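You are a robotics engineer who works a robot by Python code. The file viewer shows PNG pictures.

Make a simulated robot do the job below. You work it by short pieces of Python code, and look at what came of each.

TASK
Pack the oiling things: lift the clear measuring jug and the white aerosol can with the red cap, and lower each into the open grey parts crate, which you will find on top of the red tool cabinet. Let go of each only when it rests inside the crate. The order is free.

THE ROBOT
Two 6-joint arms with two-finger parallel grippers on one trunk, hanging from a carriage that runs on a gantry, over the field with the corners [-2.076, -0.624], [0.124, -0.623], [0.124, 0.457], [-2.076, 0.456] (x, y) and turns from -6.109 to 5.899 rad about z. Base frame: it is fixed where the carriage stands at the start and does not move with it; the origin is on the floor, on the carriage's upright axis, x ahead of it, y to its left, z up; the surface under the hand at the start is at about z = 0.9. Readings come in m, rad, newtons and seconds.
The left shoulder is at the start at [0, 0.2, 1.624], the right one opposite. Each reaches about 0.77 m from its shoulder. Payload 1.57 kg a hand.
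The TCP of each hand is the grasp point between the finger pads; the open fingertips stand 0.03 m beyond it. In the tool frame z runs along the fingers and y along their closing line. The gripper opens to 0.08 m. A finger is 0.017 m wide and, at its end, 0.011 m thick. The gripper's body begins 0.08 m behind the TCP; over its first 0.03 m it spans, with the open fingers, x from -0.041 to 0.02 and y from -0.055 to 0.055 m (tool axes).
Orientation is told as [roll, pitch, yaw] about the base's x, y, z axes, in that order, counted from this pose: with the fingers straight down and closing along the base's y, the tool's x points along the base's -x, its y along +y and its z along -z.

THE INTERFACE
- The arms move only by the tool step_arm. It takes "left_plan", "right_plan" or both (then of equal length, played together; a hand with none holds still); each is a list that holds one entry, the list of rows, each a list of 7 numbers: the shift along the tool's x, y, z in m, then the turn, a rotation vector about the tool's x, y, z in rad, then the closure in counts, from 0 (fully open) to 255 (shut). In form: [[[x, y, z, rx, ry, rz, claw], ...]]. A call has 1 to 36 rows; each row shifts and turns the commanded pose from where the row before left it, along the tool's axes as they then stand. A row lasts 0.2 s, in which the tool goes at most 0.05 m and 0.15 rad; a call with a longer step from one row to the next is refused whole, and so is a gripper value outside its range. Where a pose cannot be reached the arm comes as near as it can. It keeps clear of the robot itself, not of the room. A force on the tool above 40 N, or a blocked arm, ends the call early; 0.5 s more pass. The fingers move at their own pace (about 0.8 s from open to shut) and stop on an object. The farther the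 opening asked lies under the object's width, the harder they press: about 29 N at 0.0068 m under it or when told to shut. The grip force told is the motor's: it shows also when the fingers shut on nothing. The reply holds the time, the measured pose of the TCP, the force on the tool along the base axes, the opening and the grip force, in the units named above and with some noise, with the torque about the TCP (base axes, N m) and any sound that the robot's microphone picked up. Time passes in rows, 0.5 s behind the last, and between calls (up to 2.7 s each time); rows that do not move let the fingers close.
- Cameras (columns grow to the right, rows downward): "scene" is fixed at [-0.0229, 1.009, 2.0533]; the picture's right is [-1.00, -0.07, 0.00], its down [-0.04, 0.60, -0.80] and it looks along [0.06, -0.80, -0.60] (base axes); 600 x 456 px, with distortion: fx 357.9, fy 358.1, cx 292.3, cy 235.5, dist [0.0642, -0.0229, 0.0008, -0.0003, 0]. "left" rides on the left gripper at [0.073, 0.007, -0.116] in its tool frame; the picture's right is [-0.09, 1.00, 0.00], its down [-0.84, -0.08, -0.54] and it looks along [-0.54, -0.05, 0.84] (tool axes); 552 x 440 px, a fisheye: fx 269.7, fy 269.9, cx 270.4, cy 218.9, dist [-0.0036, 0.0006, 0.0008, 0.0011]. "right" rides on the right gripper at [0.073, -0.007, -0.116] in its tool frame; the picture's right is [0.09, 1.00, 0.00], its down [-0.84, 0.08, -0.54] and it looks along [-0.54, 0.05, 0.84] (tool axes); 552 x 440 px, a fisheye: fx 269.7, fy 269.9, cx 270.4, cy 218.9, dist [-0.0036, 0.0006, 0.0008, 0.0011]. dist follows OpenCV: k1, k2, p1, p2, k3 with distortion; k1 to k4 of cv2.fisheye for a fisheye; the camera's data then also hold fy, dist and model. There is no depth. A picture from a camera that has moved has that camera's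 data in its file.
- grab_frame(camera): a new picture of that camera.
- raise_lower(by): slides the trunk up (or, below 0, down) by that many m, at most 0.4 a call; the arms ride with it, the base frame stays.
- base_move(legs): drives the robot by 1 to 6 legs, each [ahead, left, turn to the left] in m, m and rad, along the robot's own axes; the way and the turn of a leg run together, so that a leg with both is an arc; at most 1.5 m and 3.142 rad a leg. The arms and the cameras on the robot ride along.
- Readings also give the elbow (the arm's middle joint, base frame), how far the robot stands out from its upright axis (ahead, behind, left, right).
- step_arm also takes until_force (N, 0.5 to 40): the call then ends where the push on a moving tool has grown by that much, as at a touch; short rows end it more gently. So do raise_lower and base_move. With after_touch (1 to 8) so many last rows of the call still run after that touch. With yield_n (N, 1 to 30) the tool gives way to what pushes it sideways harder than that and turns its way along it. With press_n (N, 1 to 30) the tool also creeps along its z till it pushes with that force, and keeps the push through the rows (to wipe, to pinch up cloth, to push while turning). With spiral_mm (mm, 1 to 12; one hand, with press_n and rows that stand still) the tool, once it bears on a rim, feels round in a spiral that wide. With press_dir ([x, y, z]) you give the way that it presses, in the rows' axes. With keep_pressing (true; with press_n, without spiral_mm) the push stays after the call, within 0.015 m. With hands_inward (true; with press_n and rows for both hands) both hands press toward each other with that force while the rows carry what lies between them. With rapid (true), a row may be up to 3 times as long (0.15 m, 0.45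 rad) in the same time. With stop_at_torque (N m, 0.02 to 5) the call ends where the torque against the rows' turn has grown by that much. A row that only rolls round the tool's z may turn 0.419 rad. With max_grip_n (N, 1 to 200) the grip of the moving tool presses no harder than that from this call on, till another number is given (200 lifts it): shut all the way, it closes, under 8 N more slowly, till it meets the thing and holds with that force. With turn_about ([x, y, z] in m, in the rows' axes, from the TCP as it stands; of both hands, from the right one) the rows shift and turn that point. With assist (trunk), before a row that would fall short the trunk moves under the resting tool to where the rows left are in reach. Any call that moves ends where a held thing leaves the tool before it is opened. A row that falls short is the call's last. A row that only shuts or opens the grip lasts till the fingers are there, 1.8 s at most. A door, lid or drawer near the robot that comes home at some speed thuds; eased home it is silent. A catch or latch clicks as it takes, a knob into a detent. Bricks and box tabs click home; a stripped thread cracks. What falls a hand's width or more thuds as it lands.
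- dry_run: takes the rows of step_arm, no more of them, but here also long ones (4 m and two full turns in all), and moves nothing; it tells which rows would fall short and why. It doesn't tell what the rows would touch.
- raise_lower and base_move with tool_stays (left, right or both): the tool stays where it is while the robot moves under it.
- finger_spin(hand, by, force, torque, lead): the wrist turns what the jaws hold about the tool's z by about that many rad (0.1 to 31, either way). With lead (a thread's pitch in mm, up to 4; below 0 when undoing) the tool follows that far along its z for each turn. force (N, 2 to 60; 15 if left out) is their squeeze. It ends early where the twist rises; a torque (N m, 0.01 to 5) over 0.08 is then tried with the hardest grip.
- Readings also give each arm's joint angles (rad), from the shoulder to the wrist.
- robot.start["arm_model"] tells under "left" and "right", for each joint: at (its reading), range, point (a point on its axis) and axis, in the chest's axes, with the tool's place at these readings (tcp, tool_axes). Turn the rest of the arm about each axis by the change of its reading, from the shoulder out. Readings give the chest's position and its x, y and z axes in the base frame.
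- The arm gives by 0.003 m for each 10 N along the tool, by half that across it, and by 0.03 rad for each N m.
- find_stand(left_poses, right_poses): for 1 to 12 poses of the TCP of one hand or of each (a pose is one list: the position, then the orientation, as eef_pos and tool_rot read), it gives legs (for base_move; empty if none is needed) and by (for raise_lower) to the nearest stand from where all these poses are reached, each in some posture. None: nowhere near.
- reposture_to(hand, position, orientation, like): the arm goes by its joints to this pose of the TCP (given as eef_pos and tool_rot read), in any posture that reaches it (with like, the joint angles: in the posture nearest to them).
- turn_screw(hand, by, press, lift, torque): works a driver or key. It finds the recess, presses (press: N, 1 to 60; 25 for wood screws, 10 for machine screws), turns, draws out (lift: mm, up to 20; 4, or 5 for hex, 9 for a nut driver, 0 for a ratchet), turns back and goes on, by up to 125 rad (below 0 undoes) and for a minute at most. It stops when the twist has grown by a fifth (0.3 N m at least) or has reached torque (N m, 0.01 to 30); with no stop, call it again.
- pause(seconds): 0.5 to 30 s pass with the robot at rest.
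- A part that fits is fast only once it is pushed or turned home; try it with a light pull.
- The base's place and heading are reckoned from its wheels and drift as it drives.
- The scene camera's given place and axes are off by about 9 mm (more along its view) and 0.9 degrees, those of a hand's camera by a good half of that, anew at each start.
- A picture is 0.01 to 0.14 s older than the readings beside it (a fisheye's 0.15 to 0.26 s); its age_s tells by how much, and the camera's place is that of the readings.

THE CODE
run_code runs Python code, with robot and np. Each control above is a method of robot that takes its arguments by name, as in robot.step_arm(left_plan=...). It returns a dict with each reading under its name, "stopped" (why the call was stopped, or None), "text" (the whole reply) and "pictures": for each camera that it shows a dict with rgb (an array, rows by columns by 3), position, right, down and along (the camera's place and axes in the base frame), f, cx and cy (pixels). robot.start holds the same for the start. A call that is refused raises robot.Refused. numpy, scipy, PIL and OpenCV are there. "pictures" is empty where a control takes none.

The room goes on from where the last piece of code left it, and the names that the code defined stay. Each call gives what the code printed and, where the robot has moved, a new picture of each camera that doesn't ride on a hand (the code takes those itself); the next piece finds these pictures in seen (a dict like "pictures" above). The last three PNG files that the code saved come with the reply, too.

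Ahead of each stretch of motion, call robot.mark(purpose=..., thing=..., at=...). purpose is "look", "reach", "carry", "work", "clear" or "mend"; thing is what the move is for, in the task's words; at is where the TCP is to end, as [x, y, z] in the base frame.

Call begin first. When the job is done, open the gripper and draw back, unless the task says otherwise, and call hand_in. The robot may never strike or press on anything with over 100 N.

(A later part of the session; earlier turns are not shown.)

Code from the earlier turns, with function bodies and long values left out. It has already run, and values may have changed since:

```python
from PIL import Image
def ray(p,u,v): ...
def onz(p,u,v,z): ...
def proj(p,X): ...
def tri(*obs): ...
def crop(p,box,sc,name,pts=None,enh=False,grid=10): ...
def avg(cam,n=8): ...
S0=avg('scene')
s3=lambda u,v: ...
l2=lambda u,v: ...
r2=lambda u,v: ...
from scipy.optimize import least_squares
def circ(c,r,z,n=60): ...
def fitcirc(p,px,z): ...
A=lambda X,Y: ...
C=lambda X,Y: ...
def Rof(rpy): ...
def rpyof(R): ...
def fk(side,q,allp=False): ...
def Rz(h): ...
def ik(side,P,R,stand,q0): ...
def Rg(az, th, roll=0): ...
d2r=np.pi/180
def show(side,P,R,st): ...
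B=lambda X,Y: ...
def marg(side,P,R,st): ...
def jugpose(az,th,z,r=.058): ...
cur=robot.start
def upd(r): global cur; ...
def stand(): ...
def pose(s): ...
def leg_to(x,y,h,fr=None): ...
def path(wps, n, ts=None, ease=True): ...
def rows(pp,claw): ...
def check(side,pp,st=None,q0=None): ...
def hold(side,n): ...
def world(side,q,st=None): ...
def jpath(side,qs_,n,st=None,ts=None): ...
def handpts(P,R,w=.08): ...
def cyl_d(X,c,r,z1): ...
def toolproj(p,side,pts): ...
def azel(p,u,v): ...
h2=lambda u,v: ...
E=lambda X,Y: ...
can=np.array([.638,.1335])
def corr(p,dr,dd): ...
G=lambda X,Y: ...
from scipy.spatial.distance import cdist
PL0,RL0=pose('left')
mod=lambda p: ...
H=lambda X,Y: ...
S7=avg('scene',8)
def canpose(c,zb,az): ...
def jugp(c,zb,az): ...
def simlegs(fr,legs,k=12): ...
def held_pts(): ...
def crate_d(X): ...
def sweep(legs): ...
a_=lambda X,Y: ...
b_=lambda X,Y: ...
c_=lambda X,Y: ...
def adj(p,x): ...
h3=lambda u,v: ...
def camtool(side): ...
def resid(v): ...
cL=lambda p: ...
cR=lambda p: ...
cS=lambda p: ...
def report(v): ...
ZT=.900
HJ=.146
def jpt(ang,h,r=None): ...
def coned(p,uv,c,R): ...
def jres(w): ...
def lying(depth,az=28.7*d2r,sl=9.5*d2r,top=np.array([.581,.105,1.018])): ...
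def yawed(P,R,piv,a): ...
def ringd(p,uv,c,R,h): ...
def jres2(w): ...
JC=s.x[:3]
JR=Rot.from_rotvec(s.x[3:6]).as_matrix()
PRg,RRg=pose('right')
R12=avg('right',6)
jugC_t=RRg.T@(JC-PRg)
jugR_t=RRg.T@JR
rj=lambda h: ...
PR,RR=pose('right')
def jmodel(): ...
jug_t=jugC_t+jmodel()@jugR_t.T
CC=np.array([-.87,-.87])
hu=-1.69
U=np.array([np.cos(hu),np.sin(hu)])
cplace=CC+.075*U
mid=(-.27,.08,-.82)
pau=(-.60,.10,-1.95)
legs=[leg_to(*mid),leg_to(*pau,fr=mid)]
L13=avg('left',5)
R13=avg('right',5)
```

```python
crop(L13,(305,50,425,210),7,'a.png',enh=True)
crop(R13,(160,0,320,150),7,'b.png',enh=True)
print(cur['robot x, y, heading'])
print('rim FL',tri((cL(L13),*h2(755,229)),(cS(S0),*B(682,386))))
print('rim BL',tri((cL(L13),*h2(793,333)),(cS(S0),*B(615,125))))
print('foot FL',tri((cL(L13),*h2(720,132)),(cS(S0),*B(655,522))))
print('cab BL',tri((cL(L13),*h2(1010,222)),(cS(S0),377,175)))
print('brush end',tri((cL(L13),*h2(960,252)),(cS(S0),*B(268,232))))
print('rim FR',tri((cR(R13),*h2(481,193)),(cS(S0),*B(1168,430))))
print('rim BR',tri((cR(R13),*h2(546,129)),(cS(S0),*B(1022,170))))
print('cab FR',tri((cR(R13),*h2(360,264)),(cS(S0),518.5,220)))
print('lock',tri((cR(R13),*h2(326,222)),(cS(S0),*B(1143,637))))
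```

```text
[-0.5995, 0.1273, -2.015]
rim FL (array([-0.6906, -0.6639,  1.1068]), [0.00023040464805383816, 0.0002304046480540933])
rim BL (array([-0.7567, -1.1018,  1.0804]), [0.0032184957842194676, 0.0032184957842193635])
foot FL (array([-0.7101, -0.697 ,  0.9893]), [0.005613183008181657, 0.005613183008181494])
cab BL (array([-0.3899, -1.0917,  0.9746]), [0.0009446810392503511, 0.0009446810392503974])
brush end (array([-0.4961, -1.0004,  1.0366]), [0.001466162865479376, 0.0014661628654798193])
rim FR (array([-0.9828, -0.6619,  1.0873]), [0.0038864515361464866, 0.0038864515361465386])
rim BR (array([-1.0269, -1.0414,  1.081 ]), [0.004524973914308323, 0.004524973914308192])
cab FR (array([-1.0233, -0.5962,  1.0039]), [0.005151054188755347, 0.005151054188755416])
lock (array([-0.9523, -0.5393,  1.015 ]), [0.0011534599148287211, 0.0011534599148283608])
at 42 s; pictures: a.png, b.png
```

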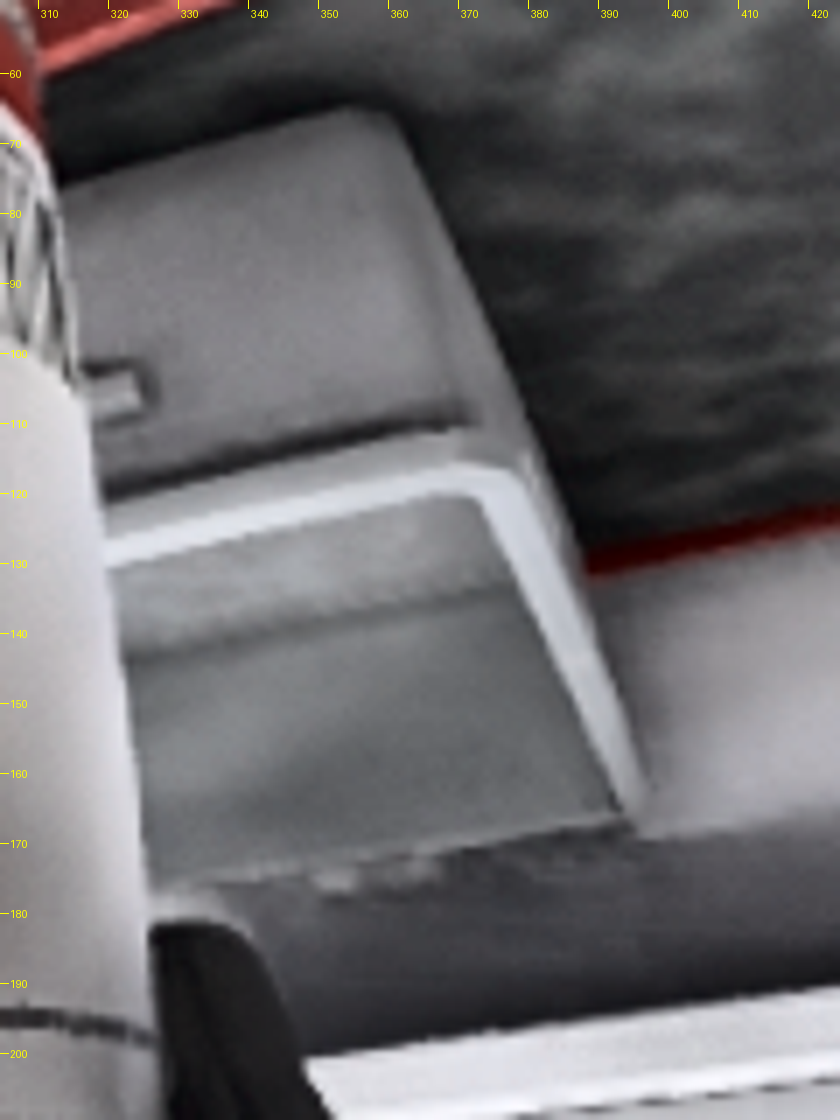

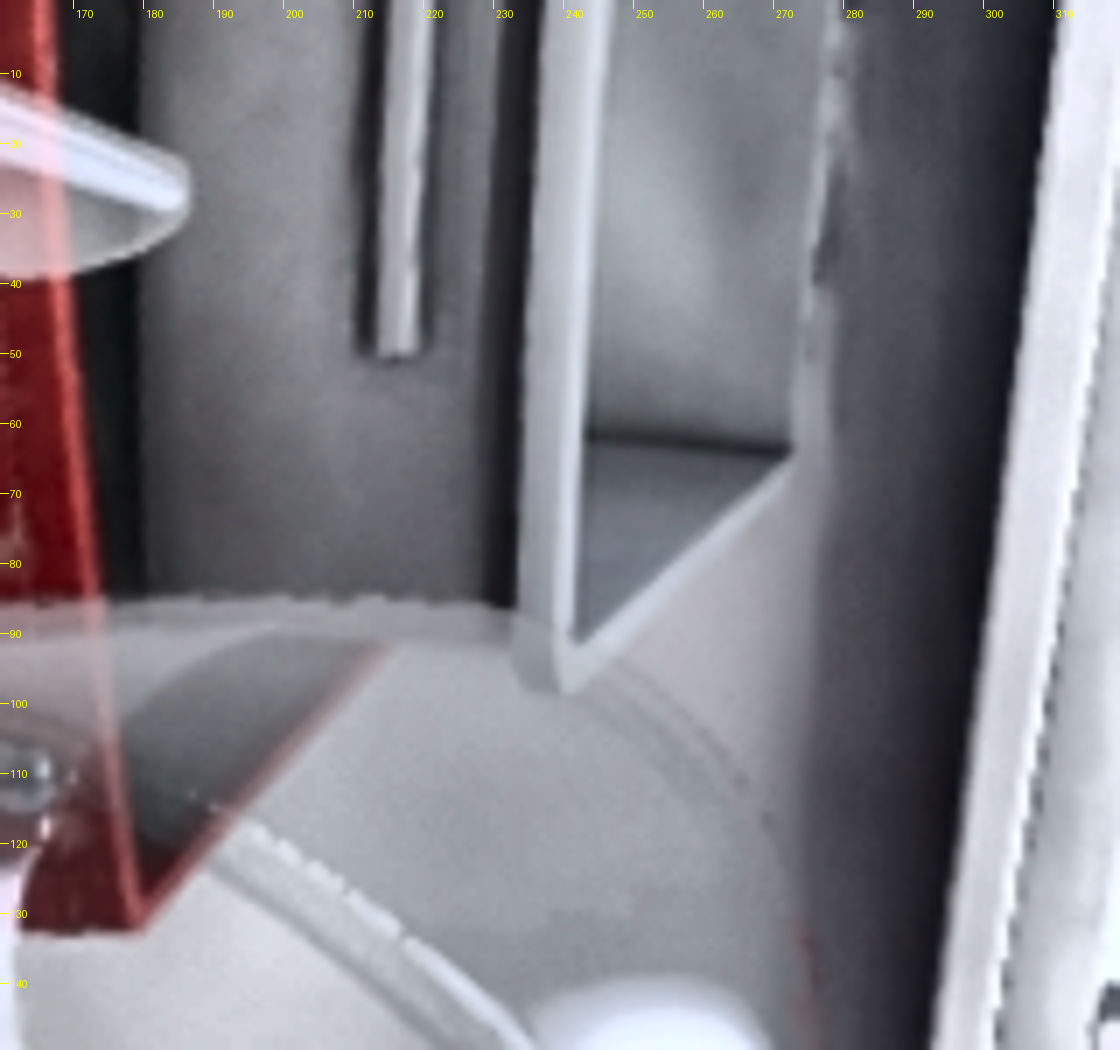

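```python
la=lambda X,Y:(305+X/7-.5,50+Y/7-.5); rb=lambda X,Y:(160+X/7-.5,Y/7-.5); sc_=lambda X,Y:(425+X/12-.5,150+Y/12-.5)
edges=[]
def add(k,p,f,name,pts):
    for q in pts: edges.append((k,p,f(*q),name))
add('L',L13,la,'iF',[(105,566),(280,527),(450,493)]); add('L',L13,la,'iL',[(482,520),(560,680),(622,812)]); add('L',L13,la,'iB',[(600,822),(400,852),(200,884)])
add('L',L13,la,'fB',[(130,657),(300,627),(500,588)]); add('L',L13,la,'oF',[(70,186),(320,112)])
add('R',R13,rb,'iF',[(612,20),(590,350),(578,640)]); add('R',R13,rb,'iR',[(600,622),(700,535),(785,460)]); add('R',R13,rb,'iB',[(793,440),(812,200),(825,20)]); add('R',R13,rb,'oF',[(138,50),(145,560)])
add('S',S7,sc_,'iF',[(340,505),(650,537),(1000,568)]); add('S',S7,sc_,'iL',[(232,170),(315,490)]); add('S',S7,sc_,'iR',[(815,205),(1000,555)]); add('S',S7,sc_,'iB',[(260,148),(780,188)])
add('S',S7,sc_,'oF',[(290,737),(880,795)]); add('S',S7,sc_,'fB',[(300,348),(730,392)]); add('S',S7,sc_,'fR',[(745,415),(808,535)])
def cline(w,name):
    cx,cy,h,zr,hl,hw,zf,dr=w[:8]; u=np.array([np.cos(h),np.sin(h),0]); vv=np.array([-u[1],u[0],0]); c=np.array([cx,cy,0])
    ins={'i':0,'f':dr,'o':dr-.004}[name[0]]; z={'i':zr,'f':zf,'o':zf-.004}[name[0]]
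    return {'F':(c-(hl-ins)*u,vv),'B':(c+(hl-ins)*u,vv),'L':(c+(hw-ins)*vv,u),'R':(c-(hw-ins)*vv,u)}[name[1]][0]+[0,0,z],(vv if name[1] in 'FB' else u)
def cres(w):
    r=[]
    for k,p,uv,name in edges:
        pp_=adj({'L':cL,'R':cR,'S':cS}[k](p),{'L':w[8:14],'R':w[14:20],'S':w[20:26]}[k]); o,d=ray(pp_,*uv); a,t=cline(w,name)
        nn=np.cross(t,a-o); nn/=np.linalg.norm(nn); r.append((nn@d)*p['f']/(.6 if k=='S' else .8))
    r+=list(w[8:11]/.003)+list(w[11:14]/.004)+list(w[14:17]/.003)+list(w[17:20]/.004)+list(w[20:23]/.01)+list(w[23:26]/.006)+[(w[6]-.967)/.012]
    return np.array(r)
s=least_squares(cres,np.r_[-.87,-.87,-1.69,1.09,.19,.14,.97,.01,np.zeros(18)],x_scale=.01); W=s.x
print(W[:8],'\n',W[8:],np.abs(s.fun).max()); print('sd',np.sqrt(np.diag(np.linalg.inv(s.jac.T@s.jac)))[:8])
# window sill: front lower and upper edges
for nm,pl,pr in (('lower',[la(310,1055),la(835,987)],[rb(1060,20),rb(935,1040)]),('upper',[la(520,1115),la(835,1078)],[rb(1115,250),rb(995,1040)])):
    def f(x): 
        r=[]
        for p,uvs in ((cL(L13),pl),(cR(R13),pr)):
            for uv in uvs:
                o,d=ray(p,*uv); nn=np.cross([1,0,0],np.array([0,x[0],x[1]])-o); r.append(nn@d/np.linalg.norm(nn))
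        return r
    q=least_squares(f,[-1.05,1.2]); print('sill',nm,q.x,q.fun*270)
```

```text
[-0.8775 -0.9102 -1.6904  1.0758  0.1824  0.1363  0.9631 -0.0027] 
 [ 0.      0.0005 -0.0006 -0.0008 -0.     -0.0008 -0.0005  0.0001  0.0005
 -0.001   0.0025  0.0021 -0.001  -0.005   0.0015  0.     -0.0022 -0.0019] 0.8996081833042128
sd [0.0044 0.0123 0.0065 0.0042 0.0037 0.002  0.0059 0.0023]
sill lower [-1.0467  1.1663] [ 0.6386 -0.599  -0.3753  0.4442]
sill upper [-1.094   1.1964] [ 0.2621 -0.2545 -0.6519  0.7623]
at 42 s; pictures: none, as the robot has not moved
```

```python
CC=W[:2].copy(); hu=W[2]; ZR=W[3]; ZF=W[6]; HL=.18; HW=.135
U=np.array([np.cos(hu),np.sin(hu)]); V=np.array([-U[1],U[0]])
uv=lambda a,b:CC+a*U+b*V
touv=lambda X:np.c_[(X[:,:2]-CC)@U,(X[:,:2]-CC)@V]
canc_t=(np.array([*can,ZT])-PL0)@RL0
can_t=(np.r_[circ(can,.033,ZT,12),circ(can,.033,.96,12),circ(can,.033,1.02,12),circ(can,.033,1.08,12)]-PL0)@RL0
cplace=uv(.065,-.045); jplace=uv(-.062,.018)
def jug_of(P,R): return P+R@jugC_t, R@jugR_t
for q2,q4,q6 in ((.66,.34,-.945),(.68,.34,-.945),(.70,.30,-.945),(.72,.30,-.945),(.66,.38,-.945)):
  for q5,q7 in ((0,-.26),(.08,-.3),(-.08,-.22)):
    P,R=fk('right',[0,q2,0,q4,q5,q6,q7]); c,Rj=jug_of(P,R)
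    print(q2,q4,q5,'TCP',(P+[0,.1996,1.634]).round(3),'jug foot',(c+[0,.1996,1.634]).round(3),'axis',np.degrees(Rj[:2,2]).round(1),'handle',round(float(np.arctan2(Rj[1,0],Rj[0,0])),2))
```

```text
0.66 0.34 0 TCP [0.404 0.    1.035] jug foot [ 0.422 -0.047  0.932] axis [-2.  -4.1] handle -2.71
0.66 0.34 0.08 TCP [0.405 0.015 1.036] jug foot [ 0.423 -0.025  0.929] axis [-2.1 -7.8] handle -2.72
0.66 0.34 -0.08 TCP [ 0.405 -0.014  1.036] jug foot [ 0.423 -0.068  0.935] axis [-2.  -0.4] handle -2.71
0.68 0.34 0 TCP [0.416 0.    1.044] jug foot [ 0.436 -0.047  0.94 ] axis [-3.1 -4.1] handle -2.71
0.68 0.34 0.08 TCP [0.416 0.015 1.044] jug foot [ 0.437 -0.025  0.938] axis [-3.2 -7.8] handle -2.72
0.68 0.34 -0.08 TCP [ 0.416 -0.014  1.044] jug foot [ 0.437 -0.068  0.944] axis [-3.2 -0.4] handle -2.71
0.7 0.3 0 TCP [0.413 0.    1.044] jug foot [ 0.431 -0.047  0.94 ] axis [-2.  -4.1] handle -2.71
0.7 0.3 0.08 TCP [0.413 0.015 1.045] jug foot [ 0.431 -0.025  0.938] axis [-2.1 -7.8] handle -2.72
0.7 0.3 -0.08 TCP [ 0.413 -0.014  1.045] jug foot [ 0.431 -0.068  0.944] axis [-2.  -0.4] handle -2.71
0.72 0.3 0 TCP [0.425 0.    1.052] jug foot [ 0.445 -0.047  0.949] axis [-3.1 -4.1] handle -2.71
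0.72 0.3 0.08 TCP [0.425 0.015 1.053] jug foot [ 0.445 -0.025  0.947] axis [-3.2 -7.8] handle -2.72
0.72 0.3 -0.08 TCP [ 0.425 -0.014  1.053] jug foot [ 0.445 -0.068  0.953] axis [-3.2 -0.4] handle -2.71
0.66 0.38 0 TCP [0.419 0.    1.043] jug foot [ 0.441 -0.047  0.94 ] axis [-4.2 -4.1] handle -2.71
0.66 0.38 0.08 TCP [0.42  0.015 1.044] jug foot [ 0.442 -0.025  0.938] axis [-4.3 -7.8] handle -2.72
0.66 0.38 -0.08 TCP [ 0.42  -0.014  1.044] jug foot [ 0.442 -0.068  0.944] axis [-4.3 -0.4] handle -2.71
at 42 s; pictures: none, as the robot has not moved
```

```python
for th in (3,6,10,15,20,30,40,50,60):
    out=[]
    for q4 in (.08,.3,.5,.7,.9,1.1,1.3,1.5):
        q2=th*d2r+.945-q4
        P,R=fk('right',[0,q2,0,q4,-.07,-.945,-.2]); P=P+[0,.1996,1.634]; J=P+jug_t@R.T
        out.append('%.2f: D%.3f low%.3f fr%.3f'%(q4,P[0],J[:,2].min(),J[:,0].max()))
    print(th,' | '.join(out))
```

```text
3 0.08: D0.452 low0.996 fr0.531 | 0.30: D0.412 low0.942 fr0.490 | 0.50: D0.365 low0.903 fr0.444 | 0.70: D0.312 low0.873 fr0.391 | 0.90: D0.254 low0.855 fr0.333 | 1.10: D0.194 low0.848 fr0.272 | 1.30: D0.133 low0.854 fr0.212 | 1.50: D0.075 low0.872 fr0.153
6 0.08: D0.480 low1.019 fr0.556 | 0.30: D0.442 low0.963 fr0.518 | 0.50: D0.398 low0.922 fr0.474 | 0.70: D0.346 low0.889 fr0.422 | 0.90: D0.289 low0.868 fr0.365 | 1.10: D0.229 low0.858 fr0.305 | 1.30: D0.168 low0.861 fr0.244 | 1.50: D0.109 low0.875 fr0.185
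10 0.08: D0.514 low1.052 fr0.590 | 0.30: D0.480 low0.994 fr0.556 | 0.50: D0.439 low0.949 fr0.515 | 0.70: D0.390 low0.913 fr0.466 | 0.90: D0.335 low0.888 fr0.411 | 1.10: D0.276 low0.874 fr0.352 | 1.30: D0.215 low0.872 fr0.291 | 1.50: D0.155 low0.883 fr0.231
15 0.08: D0.554 low1.097 fr0.638 | 0.30: D0.525 low1.037 fr0.609 | 0.50: D0.488 low0.989 fr0.572 | 0.70: D0.442 low0.949 fr0.526 | 0.90: D0.390 low0.919 fr0.473 | 1.10: D0.332 low0.900 fr0.415 | 1.30: D0.271 low0.892 fr0.355 | 1.50: D0.211 low0.898 fr0.294
20 0.08: D0.590 low1.147 fr0.680 | 0.30: D0.566 low1.084 fr0.657 | 0.50: D0.534 low1.033 fr0.624 | 0.70: D0.491 low0.989 fr0.582 | 0.90: D0.441 low0.954 fr0.532 | 1.10: D0.385 low0.930 fr0.476 | 1.30: D0.326 low0.918 fr0.416 | 1.50: D0.265 low0.918 fr0.355
30 0.08: D0.647 low1.257 fr0.749 | 0.30: D0.635 low1.191 fr0.737 | 0.50: D0.612 low1.135 fr0.713 | 0.70: D0.578 low1.084 fr0.679 | 0.90: D0.534 low1.041 fr0.636 | 1.10: D0.483 low1.008 fr0.585 | 1.30: D0.427 low0.986 fr0.529 | 1.50: D0.367 low0.975 fr0.469
40 0.08: D0.685 low1.378 fr0.795 | 0.30: D0.684 low1.311 fr0.794 | 0.50: D0.671 low1.252 fr0.781 | 0.70: D0.646 low1.196 fr0.757 | 0.90: D0.611 low1.146 fr0.721 | 1.10: D0.567 low1.105 fr0.677 | 1.30: D0.515 low1.073 fr0.625 | 1.50: D0.458 low1.052 fr0.568
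50 0.08: D0.702 low1.501 fr0.817 | 0.30: D0.713 low1.435 fr0.828 | 0.50: D0.710 low1.374 fr0.825 | 0.70: D0.695 low1.315 fr0.811 | 0.90: D0.669 low1.260 fr0.785 | 1.10: D0.633 low1.211 fr0.748 | 1.30: D0.587 low1.171 fr0.703 | 1.50: D0.535 low1.140 fr0.650
60 0.08: D0.697 low1.624 fr0.814 | 0.30: D0.719 low1.561 fr0.836 | 0.50: D0.727 low1.501 fr0.844 | 0.70: D0.723 low1.440 fr0.840 | 0.90: D0.707 low1.381 fr0.824 | 1.10: D0.680 low1.327 fr0.797 | 1.30: D0.642 low1.279 fr0.759 | 1.50: D0.596 low1.240 fr0.712
at 42 s; pictures: none, as the robot has not moved
```

```python
from scipy.optimize import brentq
cplace=uv(.07,-.055); jplace=uv(-.065,.012); DEL=.5; TZ=1.634
def qj(q1,th,q4,q5=-.07,q7=-.2,q6=-.945): return np.array([q1,th*d2r-q6-q4,0,q4,q5,q6,q7])
P,R=fk('right',qj(0,4,.1)); c,_=jug_of(P,R); off=(c+[0,.1996,0])[:2]
shR=jplace-Rz(hu+DEL)[:2,:2]@off
shLof=lambda h:shR+Rz(h)[:2,:2]@[0,.3992]
hF=brentq(lambda h:np.linalg.norm(shLof(h)-cplace)-.47,-2.4,-1.6)
bF=shR+Rz(hF)[:2,:2]@[0,.1996]; stF=(bF[0],bF[1],hF,TZ); azc=np.arctan2(*(cplace-shLof(hF))[::-1])
print('stand',np.round(stF,3),'can az-hu',azc-hu,'left yaw',azc-hF,'right yaw',hu+DEL-hF)
for zb in (1.15,1.13,1.05,.963,.945): show('left',*canpose(cplace,zb,azc),stF)
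def crate_clear(X):
    q=touv(X); z=X[:,2]; a=np.abs(q)
    din=np.minimum(HL-a[:,0],HW-a[:,1]); dout=np.linalg.norm(np.maximum(a-[HL+.018,HW+.018],0),axis=1)
    dh=np.maximum(np.maximum(din,dout),0); dz=np.maximum(z-ZR,0); return np.hypot(dh,dz).min()
def sill_clear(X):
    a=np.hypot(np.maximum(X[:,1]+1.047,0),np.maximum(np.maximum(1.165-X[:,2],X[:,2]-1.2),0)); return min(a.min(),(X[:,1]+1.09).min())
def densejug():
    a=np.arange(0,360,15)
    return np.array([jpt(x,h) for x in a for h in np.linspace(.002,HJ,7)]+[jpt(185,HJ,.076)]+[jpt(6+da,h,.096+.008*(h-.035)/.09) for h in np.linspace(.04,.13,6) for da in(-6,6)])
jug_t=jugC_t+densejug()@jugR_t.T
def rep_right(pp,canat,w=.004):
    for P,R in pp:
        X=np.r_[P+jug_t@R.T,handpts(P,R,w)]; c,Rj=jug_of(P,R)
        print(P.round(3),'tilt %2.0f'%np.degrees(np.arccos(Rj[2,2])),'low %.3f crate %.3f can %.3f sill %.3f'%(X[:,2].min(),crate_clear(X),cyl_d(X,canat,.033,ZF+.18),sill_clear(X)))
q1F=-(hu+DEL-hF)
qA=np.array([-.10,0,0,0,0,-.12,1.5]); 
s=least_squares(lambda x:(fk('right',[0,x[0],0,x[1],0,-.12,1.5])[0]+[0,.1996,TZ])[[0,2]]-[.45,1.265],[0,1.5]); qA[1],qA[3]=s.x; print('qA',qA,np.degrees(qA[1]+qA[3]+qA[5]))
QR=[qA,qj(q1F*.55,70,1.85,-.03,.5,-.62),qj(q1F*.95,60,1.8,-.05,-.1,-.9),qj(q1F,50,1.58),qj(q1F,40,1.31),qj(q1F,30,.95),qj(q1F,20,.52),qj(q1F,14,.27),qj(q1F,9,.14),qj(q1F,4,.1)]
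ppJ=jpath('right',QR,30,st=stF); rep_right(ppJ,cplace); print(np.abs(np.array(rows(ppJ,0))).max(0))
```

```text
stand [-0.81  -0.493 -2.176  1.634] can az-hu -0.5579030481520775 left yaw -0.07249231863542782 right yaw 0.9854107295166497
   left [-0.07  0.06  0.    1.85  0.   -0.96  0.  ] err 0.0080 marg 0.00 elbow [-0.68 -0.65  1.33]
   left [-0.07  0.07  0.    1.79  0.   -0.95  0.  ] err 0.0000 marg 0.01 elbow [-0.68 -0.65  1.33]
   left [-0.07  0.08  0.    1.45  0.   -0.61 -0.  ] err 0.0000 marg 0.35 elbow [-0.68 -0.65  1.33]
   left [-0.07  0.22  0.    0.85  0.   -0.15 -0.  ] err 0.0000 marg 0.81 elbow [-0.71 -0.68  1.35]
   left [-0.07  0.31  0.    0.61 -2.52  0.    2.52] err 0.0000 marg 0.34 elbow [-0.72 -0.7   1.36]
qA [-0.1    -0.136   0.      1.6981  0.     -0.12    1.5   ] 82.62539878620294
[-1.192 -0.774  1.265] tilt 87 low 1.153 crate 0.120 can 0.197 sill 0.168
[-1.186 -0.778  1.267] tilt 86 low 1.156 crate 0.117 can 0.193 sill 0.166
[-1.179 -0.784  1.269] tilt 86 low 1.159 crate 0.113 can 0.187 sill 0.162
[-1.169 -0.791  1.272] tilt 85 low 1.156 crate 0.110 can 0.180 sill 0.157
[-1.157 -0.799  1.275] tilt 84 low 1.153 crate 0.106 can 0.172 sill 0.152
[-1.142 -0.807  1.278] tilt 83 low 1.150 crate 0.103 can 0.163 sill 0.146
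[-1.125 -0.817  1.28 ] tilt 81 low 1.148 crate 0.100 can 0.153 sill 0.139
[-1.105 -0.827  1.283] tilt 80 low 1.147 crate 0.098 can 0.142 sill 0.132
[-1.081 -0.837  1.285] tilt 78 low 1.147 crate 0.091 can 0.130 sill 0.125
[-1.055 -0.845  1.286] tilt 76 low 1.148 crate 0.084 can 0.117 sill 0.118
[-1.026 -0.853  1.286] tilt 73 low 1.149 crate 0.078 can 0.094 sill 0.112
[-0.993 -0.859  1.284] tilt 71 low 1.150 crate 0.075 can 0.070 sill 0.105
[-0.95  -0.862  1.281] tilt 68 low 1.154 crate 0.078 can 0.049 sill 0.093
[-0.902 -0.862  1.279] tilt 64 low 1.158 crate 0.092 can 0.042 sill 0.085
[-0.857 -0.859  1.279] tilt 62 low 1.165 crate 0.118 can 0.050 sill 0.080
[-0.823 -0.858  1.282] tilt 60 low 1.175 crate 0.145 can 0.056 sill 0.078
[-0.802 -0.86   1.259] tilt 54 low 1.159 crate 0.118 can 0.050 sill 0.065
[-0.795 -0.861  1.218] tilt 47 low 1.121 crate 0.076 can 0.048 sill 0.054
[-0.796 -0.86   1.182] tilt 41 low 1.084 crate 0.047 can 0.039 sill 0.062
[-0.795 -0.862  1.157] tilt 36 low 1.056 crate 0.031 can 0.038 sill 0.080
[-0.793 -0.866  1.143] tilt 32 low 1.041 crate 0.026 can 0.038 sill 0.087
[-0.792 -0.87   1.135] tilt 29 low 1.031 crate 0.026 can 0.037 sill 0.089
[-0.791 -0.873  1.131] tilt 25 low 1.026 crate 0.026 can 0.036 sill 0.089
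[-0.79  -0.876  1.131] tilt 23 low 1.026 crate 0.027 can 0.036 sill 0.087
[-0.789 -0.877  1.133] tilt 20 low 1.027 crate 0.028 can 0.035 sill 0.086
[-0.789 -0.876  1.135] tilt 18 low 1.030 crate 0.030 can 0.035 sill 0.086
[-0.79  -0.876  1.14 ] tilt 16 low 1.035 crate 0.032 can 0.036 sill 0.085
[-0.792 -0.87   1.141] tilt 13 low 1.036 crate 0.036 can 0.037 sill 0.091
[-0.796 -0.859  1.137] tilt 11 low 1.033 crate 0.044 can 0.040 sill 0.102
[-0.802 -0.844  1.129] tilt  8 low 1.025 crate 0.053 can 0.045 sill 0.116
[-0.816 -0.81   1.099] tilt  3 low 0.998 crate 0.051 can 0.062 sill 0.149
[0.0393 0.0458 0.0263 0.0765 0.1174 0.1883 0.    ]
at 42 s; pictures: none, as the robot has not moved
```

```python
qLF,e,m=ik('left',*canpose(cplace,1.127,azc),stF,cur['left_joint angles']); print(qLF,e)
n=7
ppL=path([pose('left'),world('left',qLF)],n); ppR=jpath('right',[np.array(cur['right_joint angles']),qA],n)
check('left',ppL); print(np.abs(np.array(rows(ppR,0))).max(0), np.array([p[0] for p in ppR]))
print('hands',min(cdist(np.r_[handpts(*a),a[0]+can_t@a[1].T],np.r_[handpts(*b,.004),b[0]+jug_t@b[1].T]).min() for a,b in zip(ppL,ppR)))
d=robot.dry_run(left_plan=[rows(ppL,255)],right_plan=[rows(ppR,255)])['text']; print(d)
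lg=leg_to(*stF[:3],fr=stand()[:3]); print(lg)
for x,y,h in simlegs(stand()[:3],[lg],8):
    s_=(x,y,h,TZ); PL,RL=world('left',qLF,s_); PR,RR=world('right',qA,s_)
    XL=np.r_[handpts(PL,RL,.065),PL+can_t@RL.T]; XR=np.r_[handpts(PR,RR,.004),PR+jug_t@RR.T]
    print(np.round([x,y,h],2),'crate %.3f %.3f sill %.3f %.3f'%(crate_clear(XL),crate_clear(XR),sill_clear(XL),sill_clear(XR)))
```

```text
[-0.0732  0.0707  0.      1.7829  0.0005 -0.9385  0.0002] 1.8168218871572332e-11
left max err 0.0000 margins [0.02 0.01 0.01 0.01 0.01 0.01 0.02 0.02] step 0.017 0.018 q end [-0.07  0.07  0.    1.78  0.   -0.94  0.  ]
[0.0124 0.0164 0.03   0.0033 0.0196 0.0134 0.    ] [[-0.9062 -0.352   1.1896]
 [-0.9099 -0.3466  1.1881]
 [-0.9157 -0.3347  1.189 ]
 [-0.9219 -0.315   1.1959]
 [-0.9271 -0.2885  1.2103]
 [-0.9305 -0.2588  1.2302]
 [-0.932  -0.2318  1.2506]
 [-0.9324 -0.2143  1.2647]]
hands 0.08858875178362775
every row is in reach
[0.6402328624023853, 0.12801235187653429, -0.16363391040584263]
[-0.6   0.12 -2.01] crate 0.337 0.400 sill 0.630 0.728
[-0.62  0.05 -2.03] crate 0.257 0.327 sill 0.551 0.655
[-0.64 -0.03 -2.05] crate 0.179 0.257 sill 0.474 0.584
[-0.67 -0.11 -2.07] crate 0.105 0.194 sill 0.397 0.513
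[-0.69 -0.19 -2.09] crate 0.052 0.143 sill 0.320 0.442
[-0.72 -0.27 -2.11] crate 0.051 0.101 sill 0.245 0.373
[-0.75 -0.34 -2.13] crate 0.081 0.097 sill 0.170 0.304
[-0.78 -0.42 -2.16] crate 0.095 0.103 sill 0.097 0.236
[-0.81 -0.49 -2.18] crate 0.070 0.120 sill 0.030 0.168
at 42 s; pictures: scene
```

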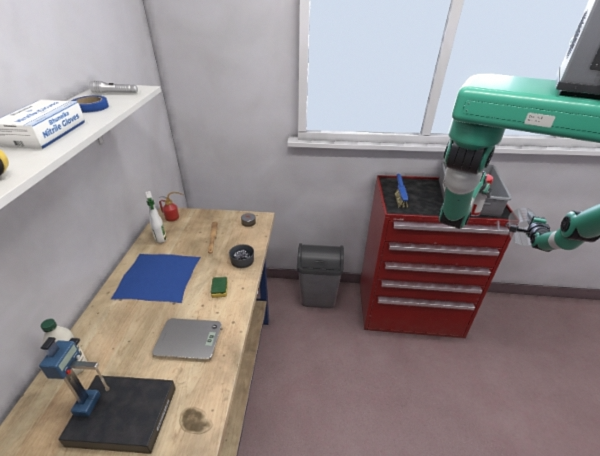

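```python
dcv=np.array([np.cos(azc),np.sin(azc)])
qLF,e,m=ik('left',*canpose(cplace-.04*dcv,1.123,azc),stF,cur['left_joint angles']); print(qLF,e); assert e<.001
ppL=path([pose('left'),world('left',qLF)],n)
hd=min(cdist(np.r_[handpts(*a),a[0]+can_t@a[1].T],np.r_[handpts(*b,.004),b[0]+jug_t@b[1].T]).min() for a,b in zip(ppL,ppR)); print(hd)
d=robot.dry_run(left_plan=[rows(ppL,255)],right_plan=[rows(ppR,255)])['text']; print(d); assert 'every row' in d and hd>.06
robot.mark(purpose='carry',thing='white aerosol can and clear measuring jug, to the grey parts crate',at=[float(x) for x in world('left',qLF,stF)[0]])
r=upd(robot.step_arm(left_plan=[rows(ppL,255)],right_plan=[rows(ppR,255)]))
L14=avg('left',4); R14=avg('right',4)
PR,RR=pose('right'); PL,RL=pose('left')
ok=r['stopped'] is None and r['right_grip_width']>.002 and (PR+jug_t@RR.T)[:,2].min()>1.125 and (PL+can_t@RL.T)[:,2].min()>1.11
print(ok)
if ok:
    r=upd(robot.base_move(legs=[leg_to(*stF[:3],fr=stand()[:3])]))
L15=avg('left',5); R15=avg('right',5)
def cratepts(zs=(None,)):
    t=np.linspace(-1,1,21); out=[]
    for z in (ZR,ZF):
        for a,b in ((t*.182,t*0+.136),(t*.182,t*0-.136),(t*0+.182,t*.136),(t*0-.182,t*.136)): out+=[[*uv(x,y),z] for x,y in zip(a,b)]
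    out+=[[x,-1.047,1.166] for x in np.arange(-1.4,-.4,.03)]
    return np.array(out)
crop(L15,(0,0,552,300),2,'a.png',pts=proj(cL(L15),cratepts()),grid=50)
crop(R15,(0,0,552,440),2,'b.png',pts=proj(cR(R15),cratepts()),grid=50)
```

```text
[-0.0733 -0.0613  0.      1.9174  0.0004 -0.941   0.0003] 4.3932511984524627e-11
0.08858875178362775
every row is in reach
stopped: None | t 44.7 | stand [-0.6003  0.125  -2.0125  1.6333]
  left [-0.6306, -0.3331, 1.2262] [-0.007, -0.914, -2.082] F [-0.3, 0.0, -3.5] M [0.03, -0.01, -0.01] w 0.0653 28.8 q [-0.068, -0.063, 0.0, 1.918, 0.009, -0.942, -0.007]
  right [-0.9315, -0.2146, 1.2645] [1.444, -0.071, 2.808] F [0.5, 0.1, -1.2] M [0.05, 0.02, 0.01] w 0.0037 29.1 q [-0.101, -0.134, 0.0, 1.696, -0.01, -0.119, 1.51]
  > left joints allow a turn about the tool's z of: [2.967, -2.967]
  > right joints allow a turn about the tool's z of: [1.571, -4.712]
True
stopped: None | t 48.4 | stand [-0.8078 -0.4983 -2.1649  1.6341]
  left [-0.9058, -0.9474, 1.2248] [-0.008, -0.913, -2.234] F [-1.0, 0.6, -3.4] M [0.03, -0.05, -0.01] w 0.0653 28.9 q [-0.068, -0.065, 0.0, 1.92, 0.009, -0.942, -0.005]
  right [-1.187, -0.7835, 1.2644] [1.443, -0.072, 2.657] F [0.0, -0.1, -1.9] M [0.01, -0.04, 0.01] w 0.0037 28.7 q [-0.099, -0.134, 0.0, 1.696, -0.005, -0.119, 1.504]
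at 48 s; pictures: scene, a.png, b.png
```

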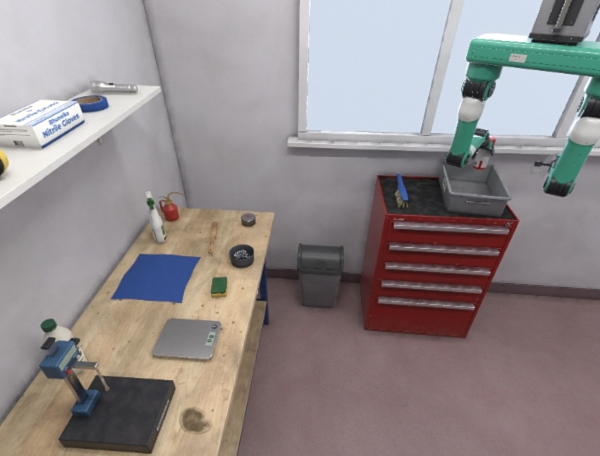

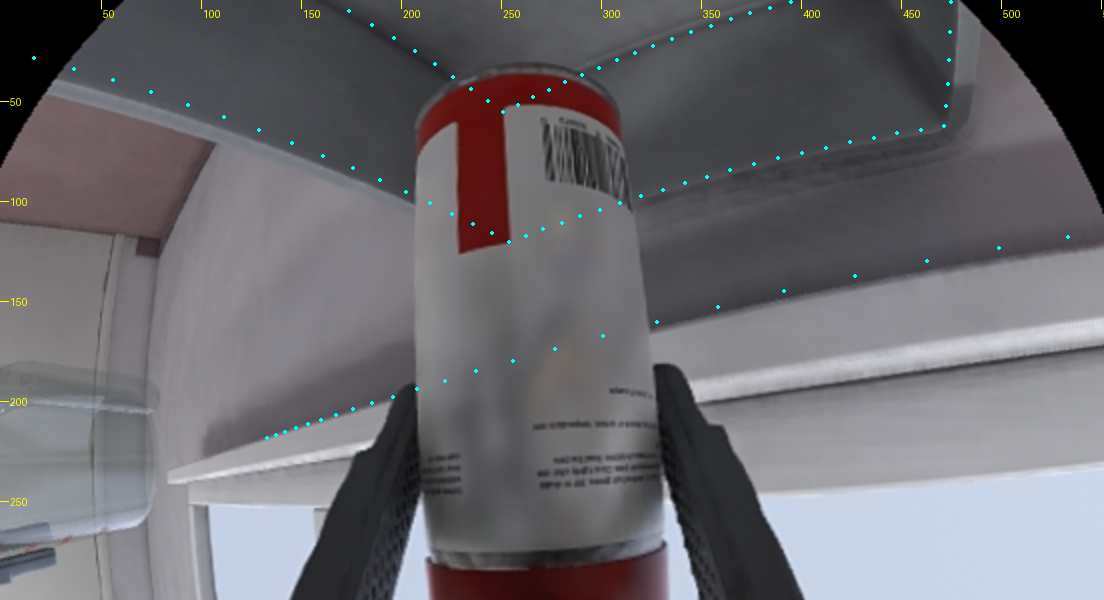

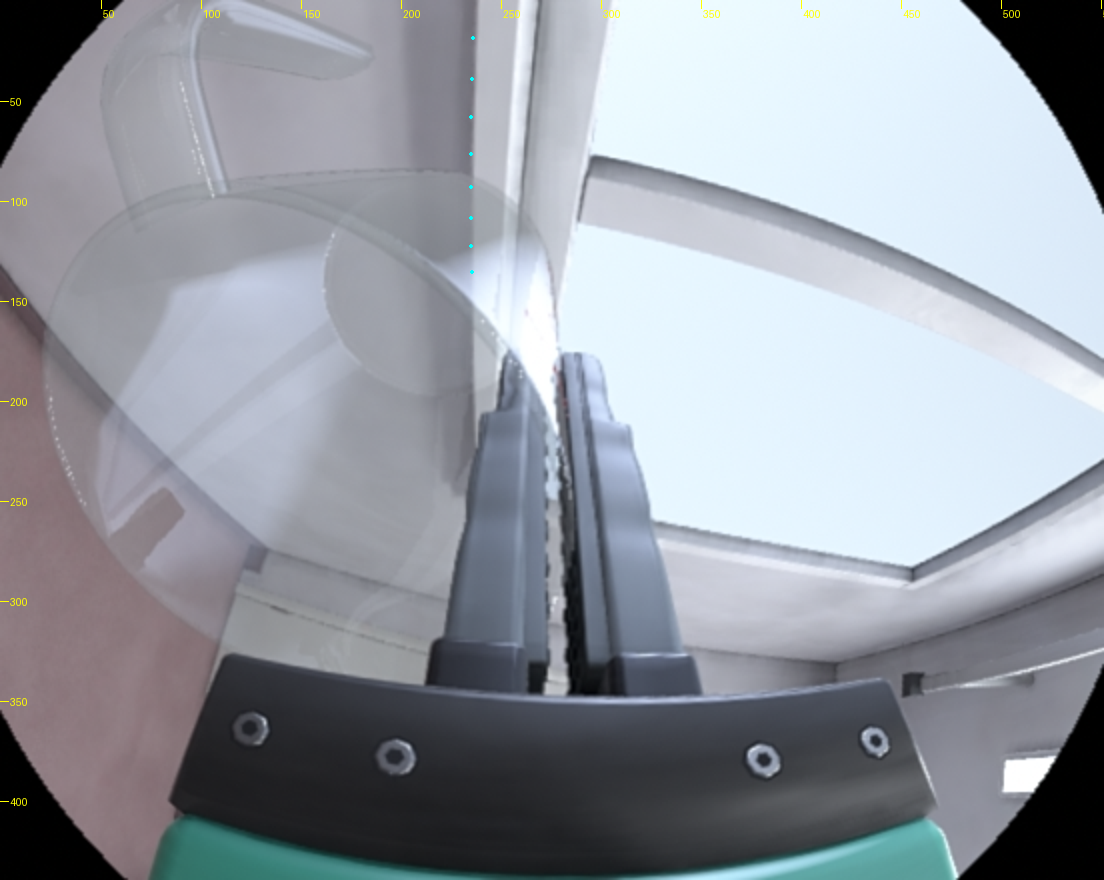

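```python
crop(L15,(0,0,552,150),3,'a.png',enh=True,grid=50)
n0=len(edges)
add('N',L15,h2,'iR',[(60,79),(213,131),(405,196)]); add('N',L15,h2,'iB',[(645,201),(800,159),(930,131)]); add('N',L15,h2,'iL',[(955,10),(953,90)])
add('N',L15,h2,'fB',[(600,58),(770,2)]); add('N',L15,h2,'fR',[(350,5),(450,66)])
def cres(w):
    r=[]
    for k,p,uv_,name in edges:
        pp_=adj({'L':cL,'R':cR,'S':cS,'N':cL}[k](p),{'L':w[8:14],'R':w[14:20],'S':w[20:26],'N':w[26:32]}[k]); o,d=ray(pp_,*uv_); a,t=cline(w,name)
        nn=np.cross(t,a-o); nn/=np.linalg.norm(nn); r.append((nn@d)*p['f']/(.6 if k=='S' else 1.))
    sg=np.array([.008,.002,.008]); 
    r+=list(w[8:11]/sg)+list(w[11:14]/.005)+list(w[14:17]/sg[[1,0,2]])+list(w[17:20]/.005)+list(w[20:23]/.01)+list(w[23:26]/.006)+[(w[6]-.967)/.012]+list(w[26:29]/.002)+list(w[29:32]/.004)
    return np.array(r)
s=least_squares(cres,np.r_[W,np.zeros(6)],x_scale=.01); W2=s.x
print(W2[:8],'\n',W2[8:],np.abs(s.fun).max()); print('sd',np.sqrt(np.diag(np.linalg.inv(s.jac.T@s.jac)))[:8])
def f(x):
    r=[]
    for p,uvs in ((cL(L13),[la(310,1055),la(835,987)]),(cR(R13),[rb(1060,20),rb(935,1040)]),(cL(L15),[h2(655,331),h2(900,280),h2(1100,250)]),(cR(R15),[h2(476,20),h2(474,160)])):
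        for q in uvs:
            o,d=ray(p,*q); nn=np.cross([1,0,0],np.array([0,x[0],x[1]])-o); r.append(nn@d/np.linalg.norm(nn))
    return r
q=least_squares(f,[-1.05,1.2]); print('sill',q.x,q.fun*270)
```

```text
[-0.8774 -0.9039 -1.686   1.0805  0.1868  0.1363  0.9659  0.0059] 
 [-0.0025  0.0005 -0.0014 -0.0029  0.0003 -0.      0.0002  0.0036  0.0008
 -0.0008  0.0049  0.0038  0.0021 -0.0052 -0.0003  0.0003 -0.0037 -0.0012
  0.0003 -0.0009 -0.0001 -0.0031 -0.0022  0.0018] 2.5691384321957598
sd [0.0025 0.0042 0.0058 0.0024 0.002  0.0019 0.0035 0.0014]
sill [-1.0698  1.1639] [ 0.9071 -0.3127 -0.904  -0.0025  0.8601 -0.3919 -2.074   1.6028  1.1455]
at 48 s; pictures: a.png
```

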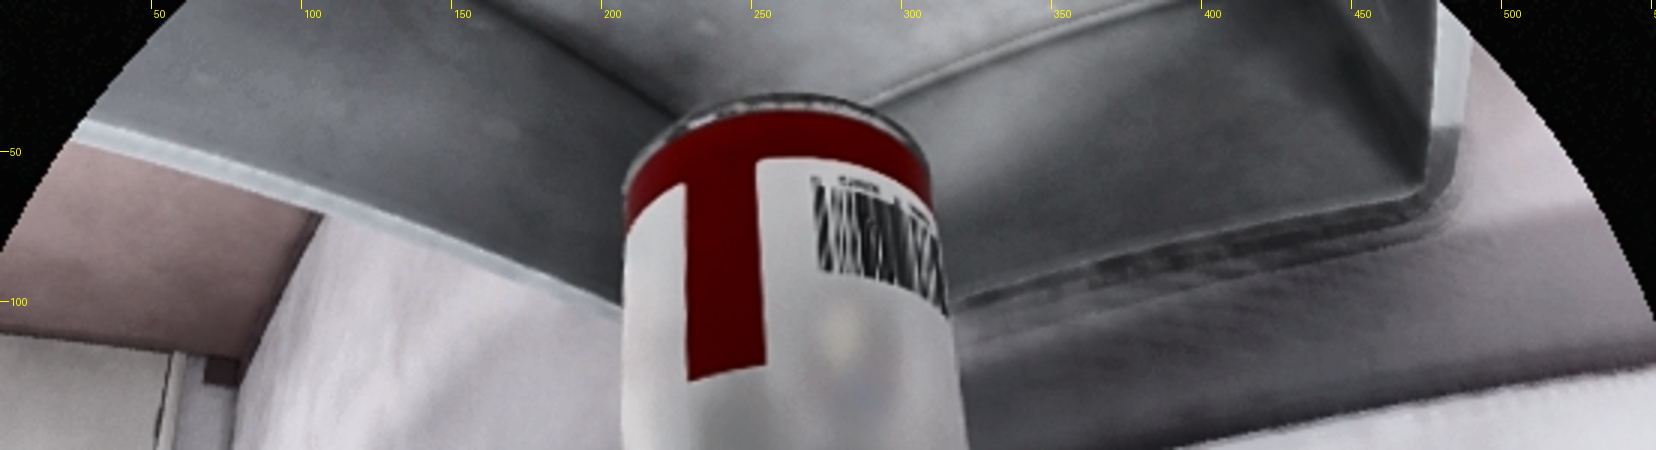

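```python
CC=W2[:2].copy(); hu=W2[2]; ZR=W2[3]; ZF=W2[6]; HL=.182; HW=.133
U=np.array([np.cos(hu),np.sin(hu)]); V=np.array([-U[1],U[0]])
def sill_clear(X):
    a=np.hypot(np.maximum(X[:,1]+1.06,0),np.maximum(np.maximum(1.16-X[:,2],X[:,2]-1.2),0)); return min(a.min(),(X[:,1]+1.09).min())
cplace=uv(.08,-.052); st=stand()
shL=np.array(st[:2])+Rz(st[2])[:2,:2]@[0,.1996]; azc=np.arctan2(*(cplace-shL)[::-1]); dcv=np.array([np.cos(azc),np.sin(azc)])
pp=path([pose('left'),canpose(cplace-.008*dcv,1.06,azc),canpose(cplace,ZF+.013,azc)],9)
check('left',pp)
for P,R in pp:
    X=np.r_[handpts(P,R,.065),P+can_t@R.T]; print(P.round(3),'crate %.3f sill %.3f'%(crate_clear(X),sill_clear(X)))
P,R=canpose(cplace,ZF,azc); print('open',crate_clear(handpts(P,R,.08)))
d=robot.dry_run(left_plan=[rows(pp,255)])['text']; print(d); assert 'every row' in d
robot.mark(purpose='carry',thing='white aerosol can with the red cap, into the grey parts crate',at=[float(x) for x in P])
r=upd(robot.step_arm(left_plan=[rows(pp,255)]))
if r['stopped'] is None:
    P,R=pose('left'); dn=R.T@[0,0,-.002]
    r=upd(robot.step_arm(left_plan=[[[*map(float,dn),0,0,0,255]]*14],until_force=3.0))
P,R=pose('left'); print('can foot',P+R@canc_t)
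L16=avg('left',3); Image.fromarray(L16['rgb']).resize((1104,880),Image.LANCZOS).save('a.png')
```

```text
left max err 0.0000 margins [0.02 0.06 0.11 0.19 0.27 0.37 0.47 0.56 0.65 0.71] step 0.021 0.003 q end [-0.08  0.18  0.    0.98  0.   -0.25 -0.  ]
[-0.906 -0.947  1.225] crate 0.086 sill 0.061
[-0.911 -0.951  1.217] crate 0.079 sill 0.056
[-0.918 -0.957  1.205] crate 0.069 sill 0.050
[-0.926 -0.963  1.189] crate 0.058 sill 0.043
[-0.931 -0.969  1.169] crate 0.053 sill 0.038
[-0.934 -0.971  1.149] crate 0.051 sill 0.042
[-0.936 -0.974  1.128] crate 0.039 sill 0.052
[-0.937 -0.975  1.108] crate 0.030 sill 0.050
[-0.937 -0.976  1.092] crate 0.025 sill 0.050
[-0.937 -0.976  1.082] crate 0.025 sill 0.050
open 0.018655201236951552
every row is in reach
stopped: None | t 50.6 | stand [-0.808  -0.4986 -2.165   1.6341]
  left [-0.9382, -0.9732, 1.0851] [-0.004, -0.912, -2.243] F [1.2, -0.6, -2.9] M [0.03, -0.02, -0.01] w 0.0653 29.2 q [-0.094, 0.171, 0.0, 1.018, -0.021, -0.276, 0.03]
  right [-1.1872, -0.7838, 1.2645] [1.443, -0.072, 2.657] F [-0.5, 0.4, -2.7] M [0.03, -0.02, 0.0] w 0.0037 29.1 q [-0.099, -0.134, 0.0, 1.696, -0.002, -0.119, 1.501]
  > left joints allow a turn about the tool's z of: [2.967, -2.967]
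stopped: stopped in row 11 (left hand): the force on the tool changed by as much as was asked; the commanded pose now lies on the row's line, as far along as the tool got | t 53.3 | stand [-0.808  -0.4986 -2.165   1.6341]
  left [-0.9369, -0.9749, 1.0666] [-0.007, -0.913, -2.241] F [1.1, 0.2, -2.9] M [-0.01, -0.02, 0.0] w 0.0653 28.8 q [-0.091, 0.22, 0.0, 0.862, -0.023, -0.169, 0.03]
  right [-1.1872, -0.7839, 1.2645] [1.443, -0.072, 2.657] F [-0.1, 0.0, -1.0] M [0.02, -0.03, 0.02] w 0.0037 28.9 q [-0.099, -0.134, 0.0, 1.696, -0.002, -0.119, 1.501]
  > left joints allow a turn about the tool's z of: [3.142, -2.967]
  > stopped in row 11 (left hand): the force on the tool changed by as much as was asked; the commanded pose now lies on the row's line, as far along as the tool got
can foot [-0.9379 -0.9762  0.9631]
at 53 s; pictures: scene, a.png
```

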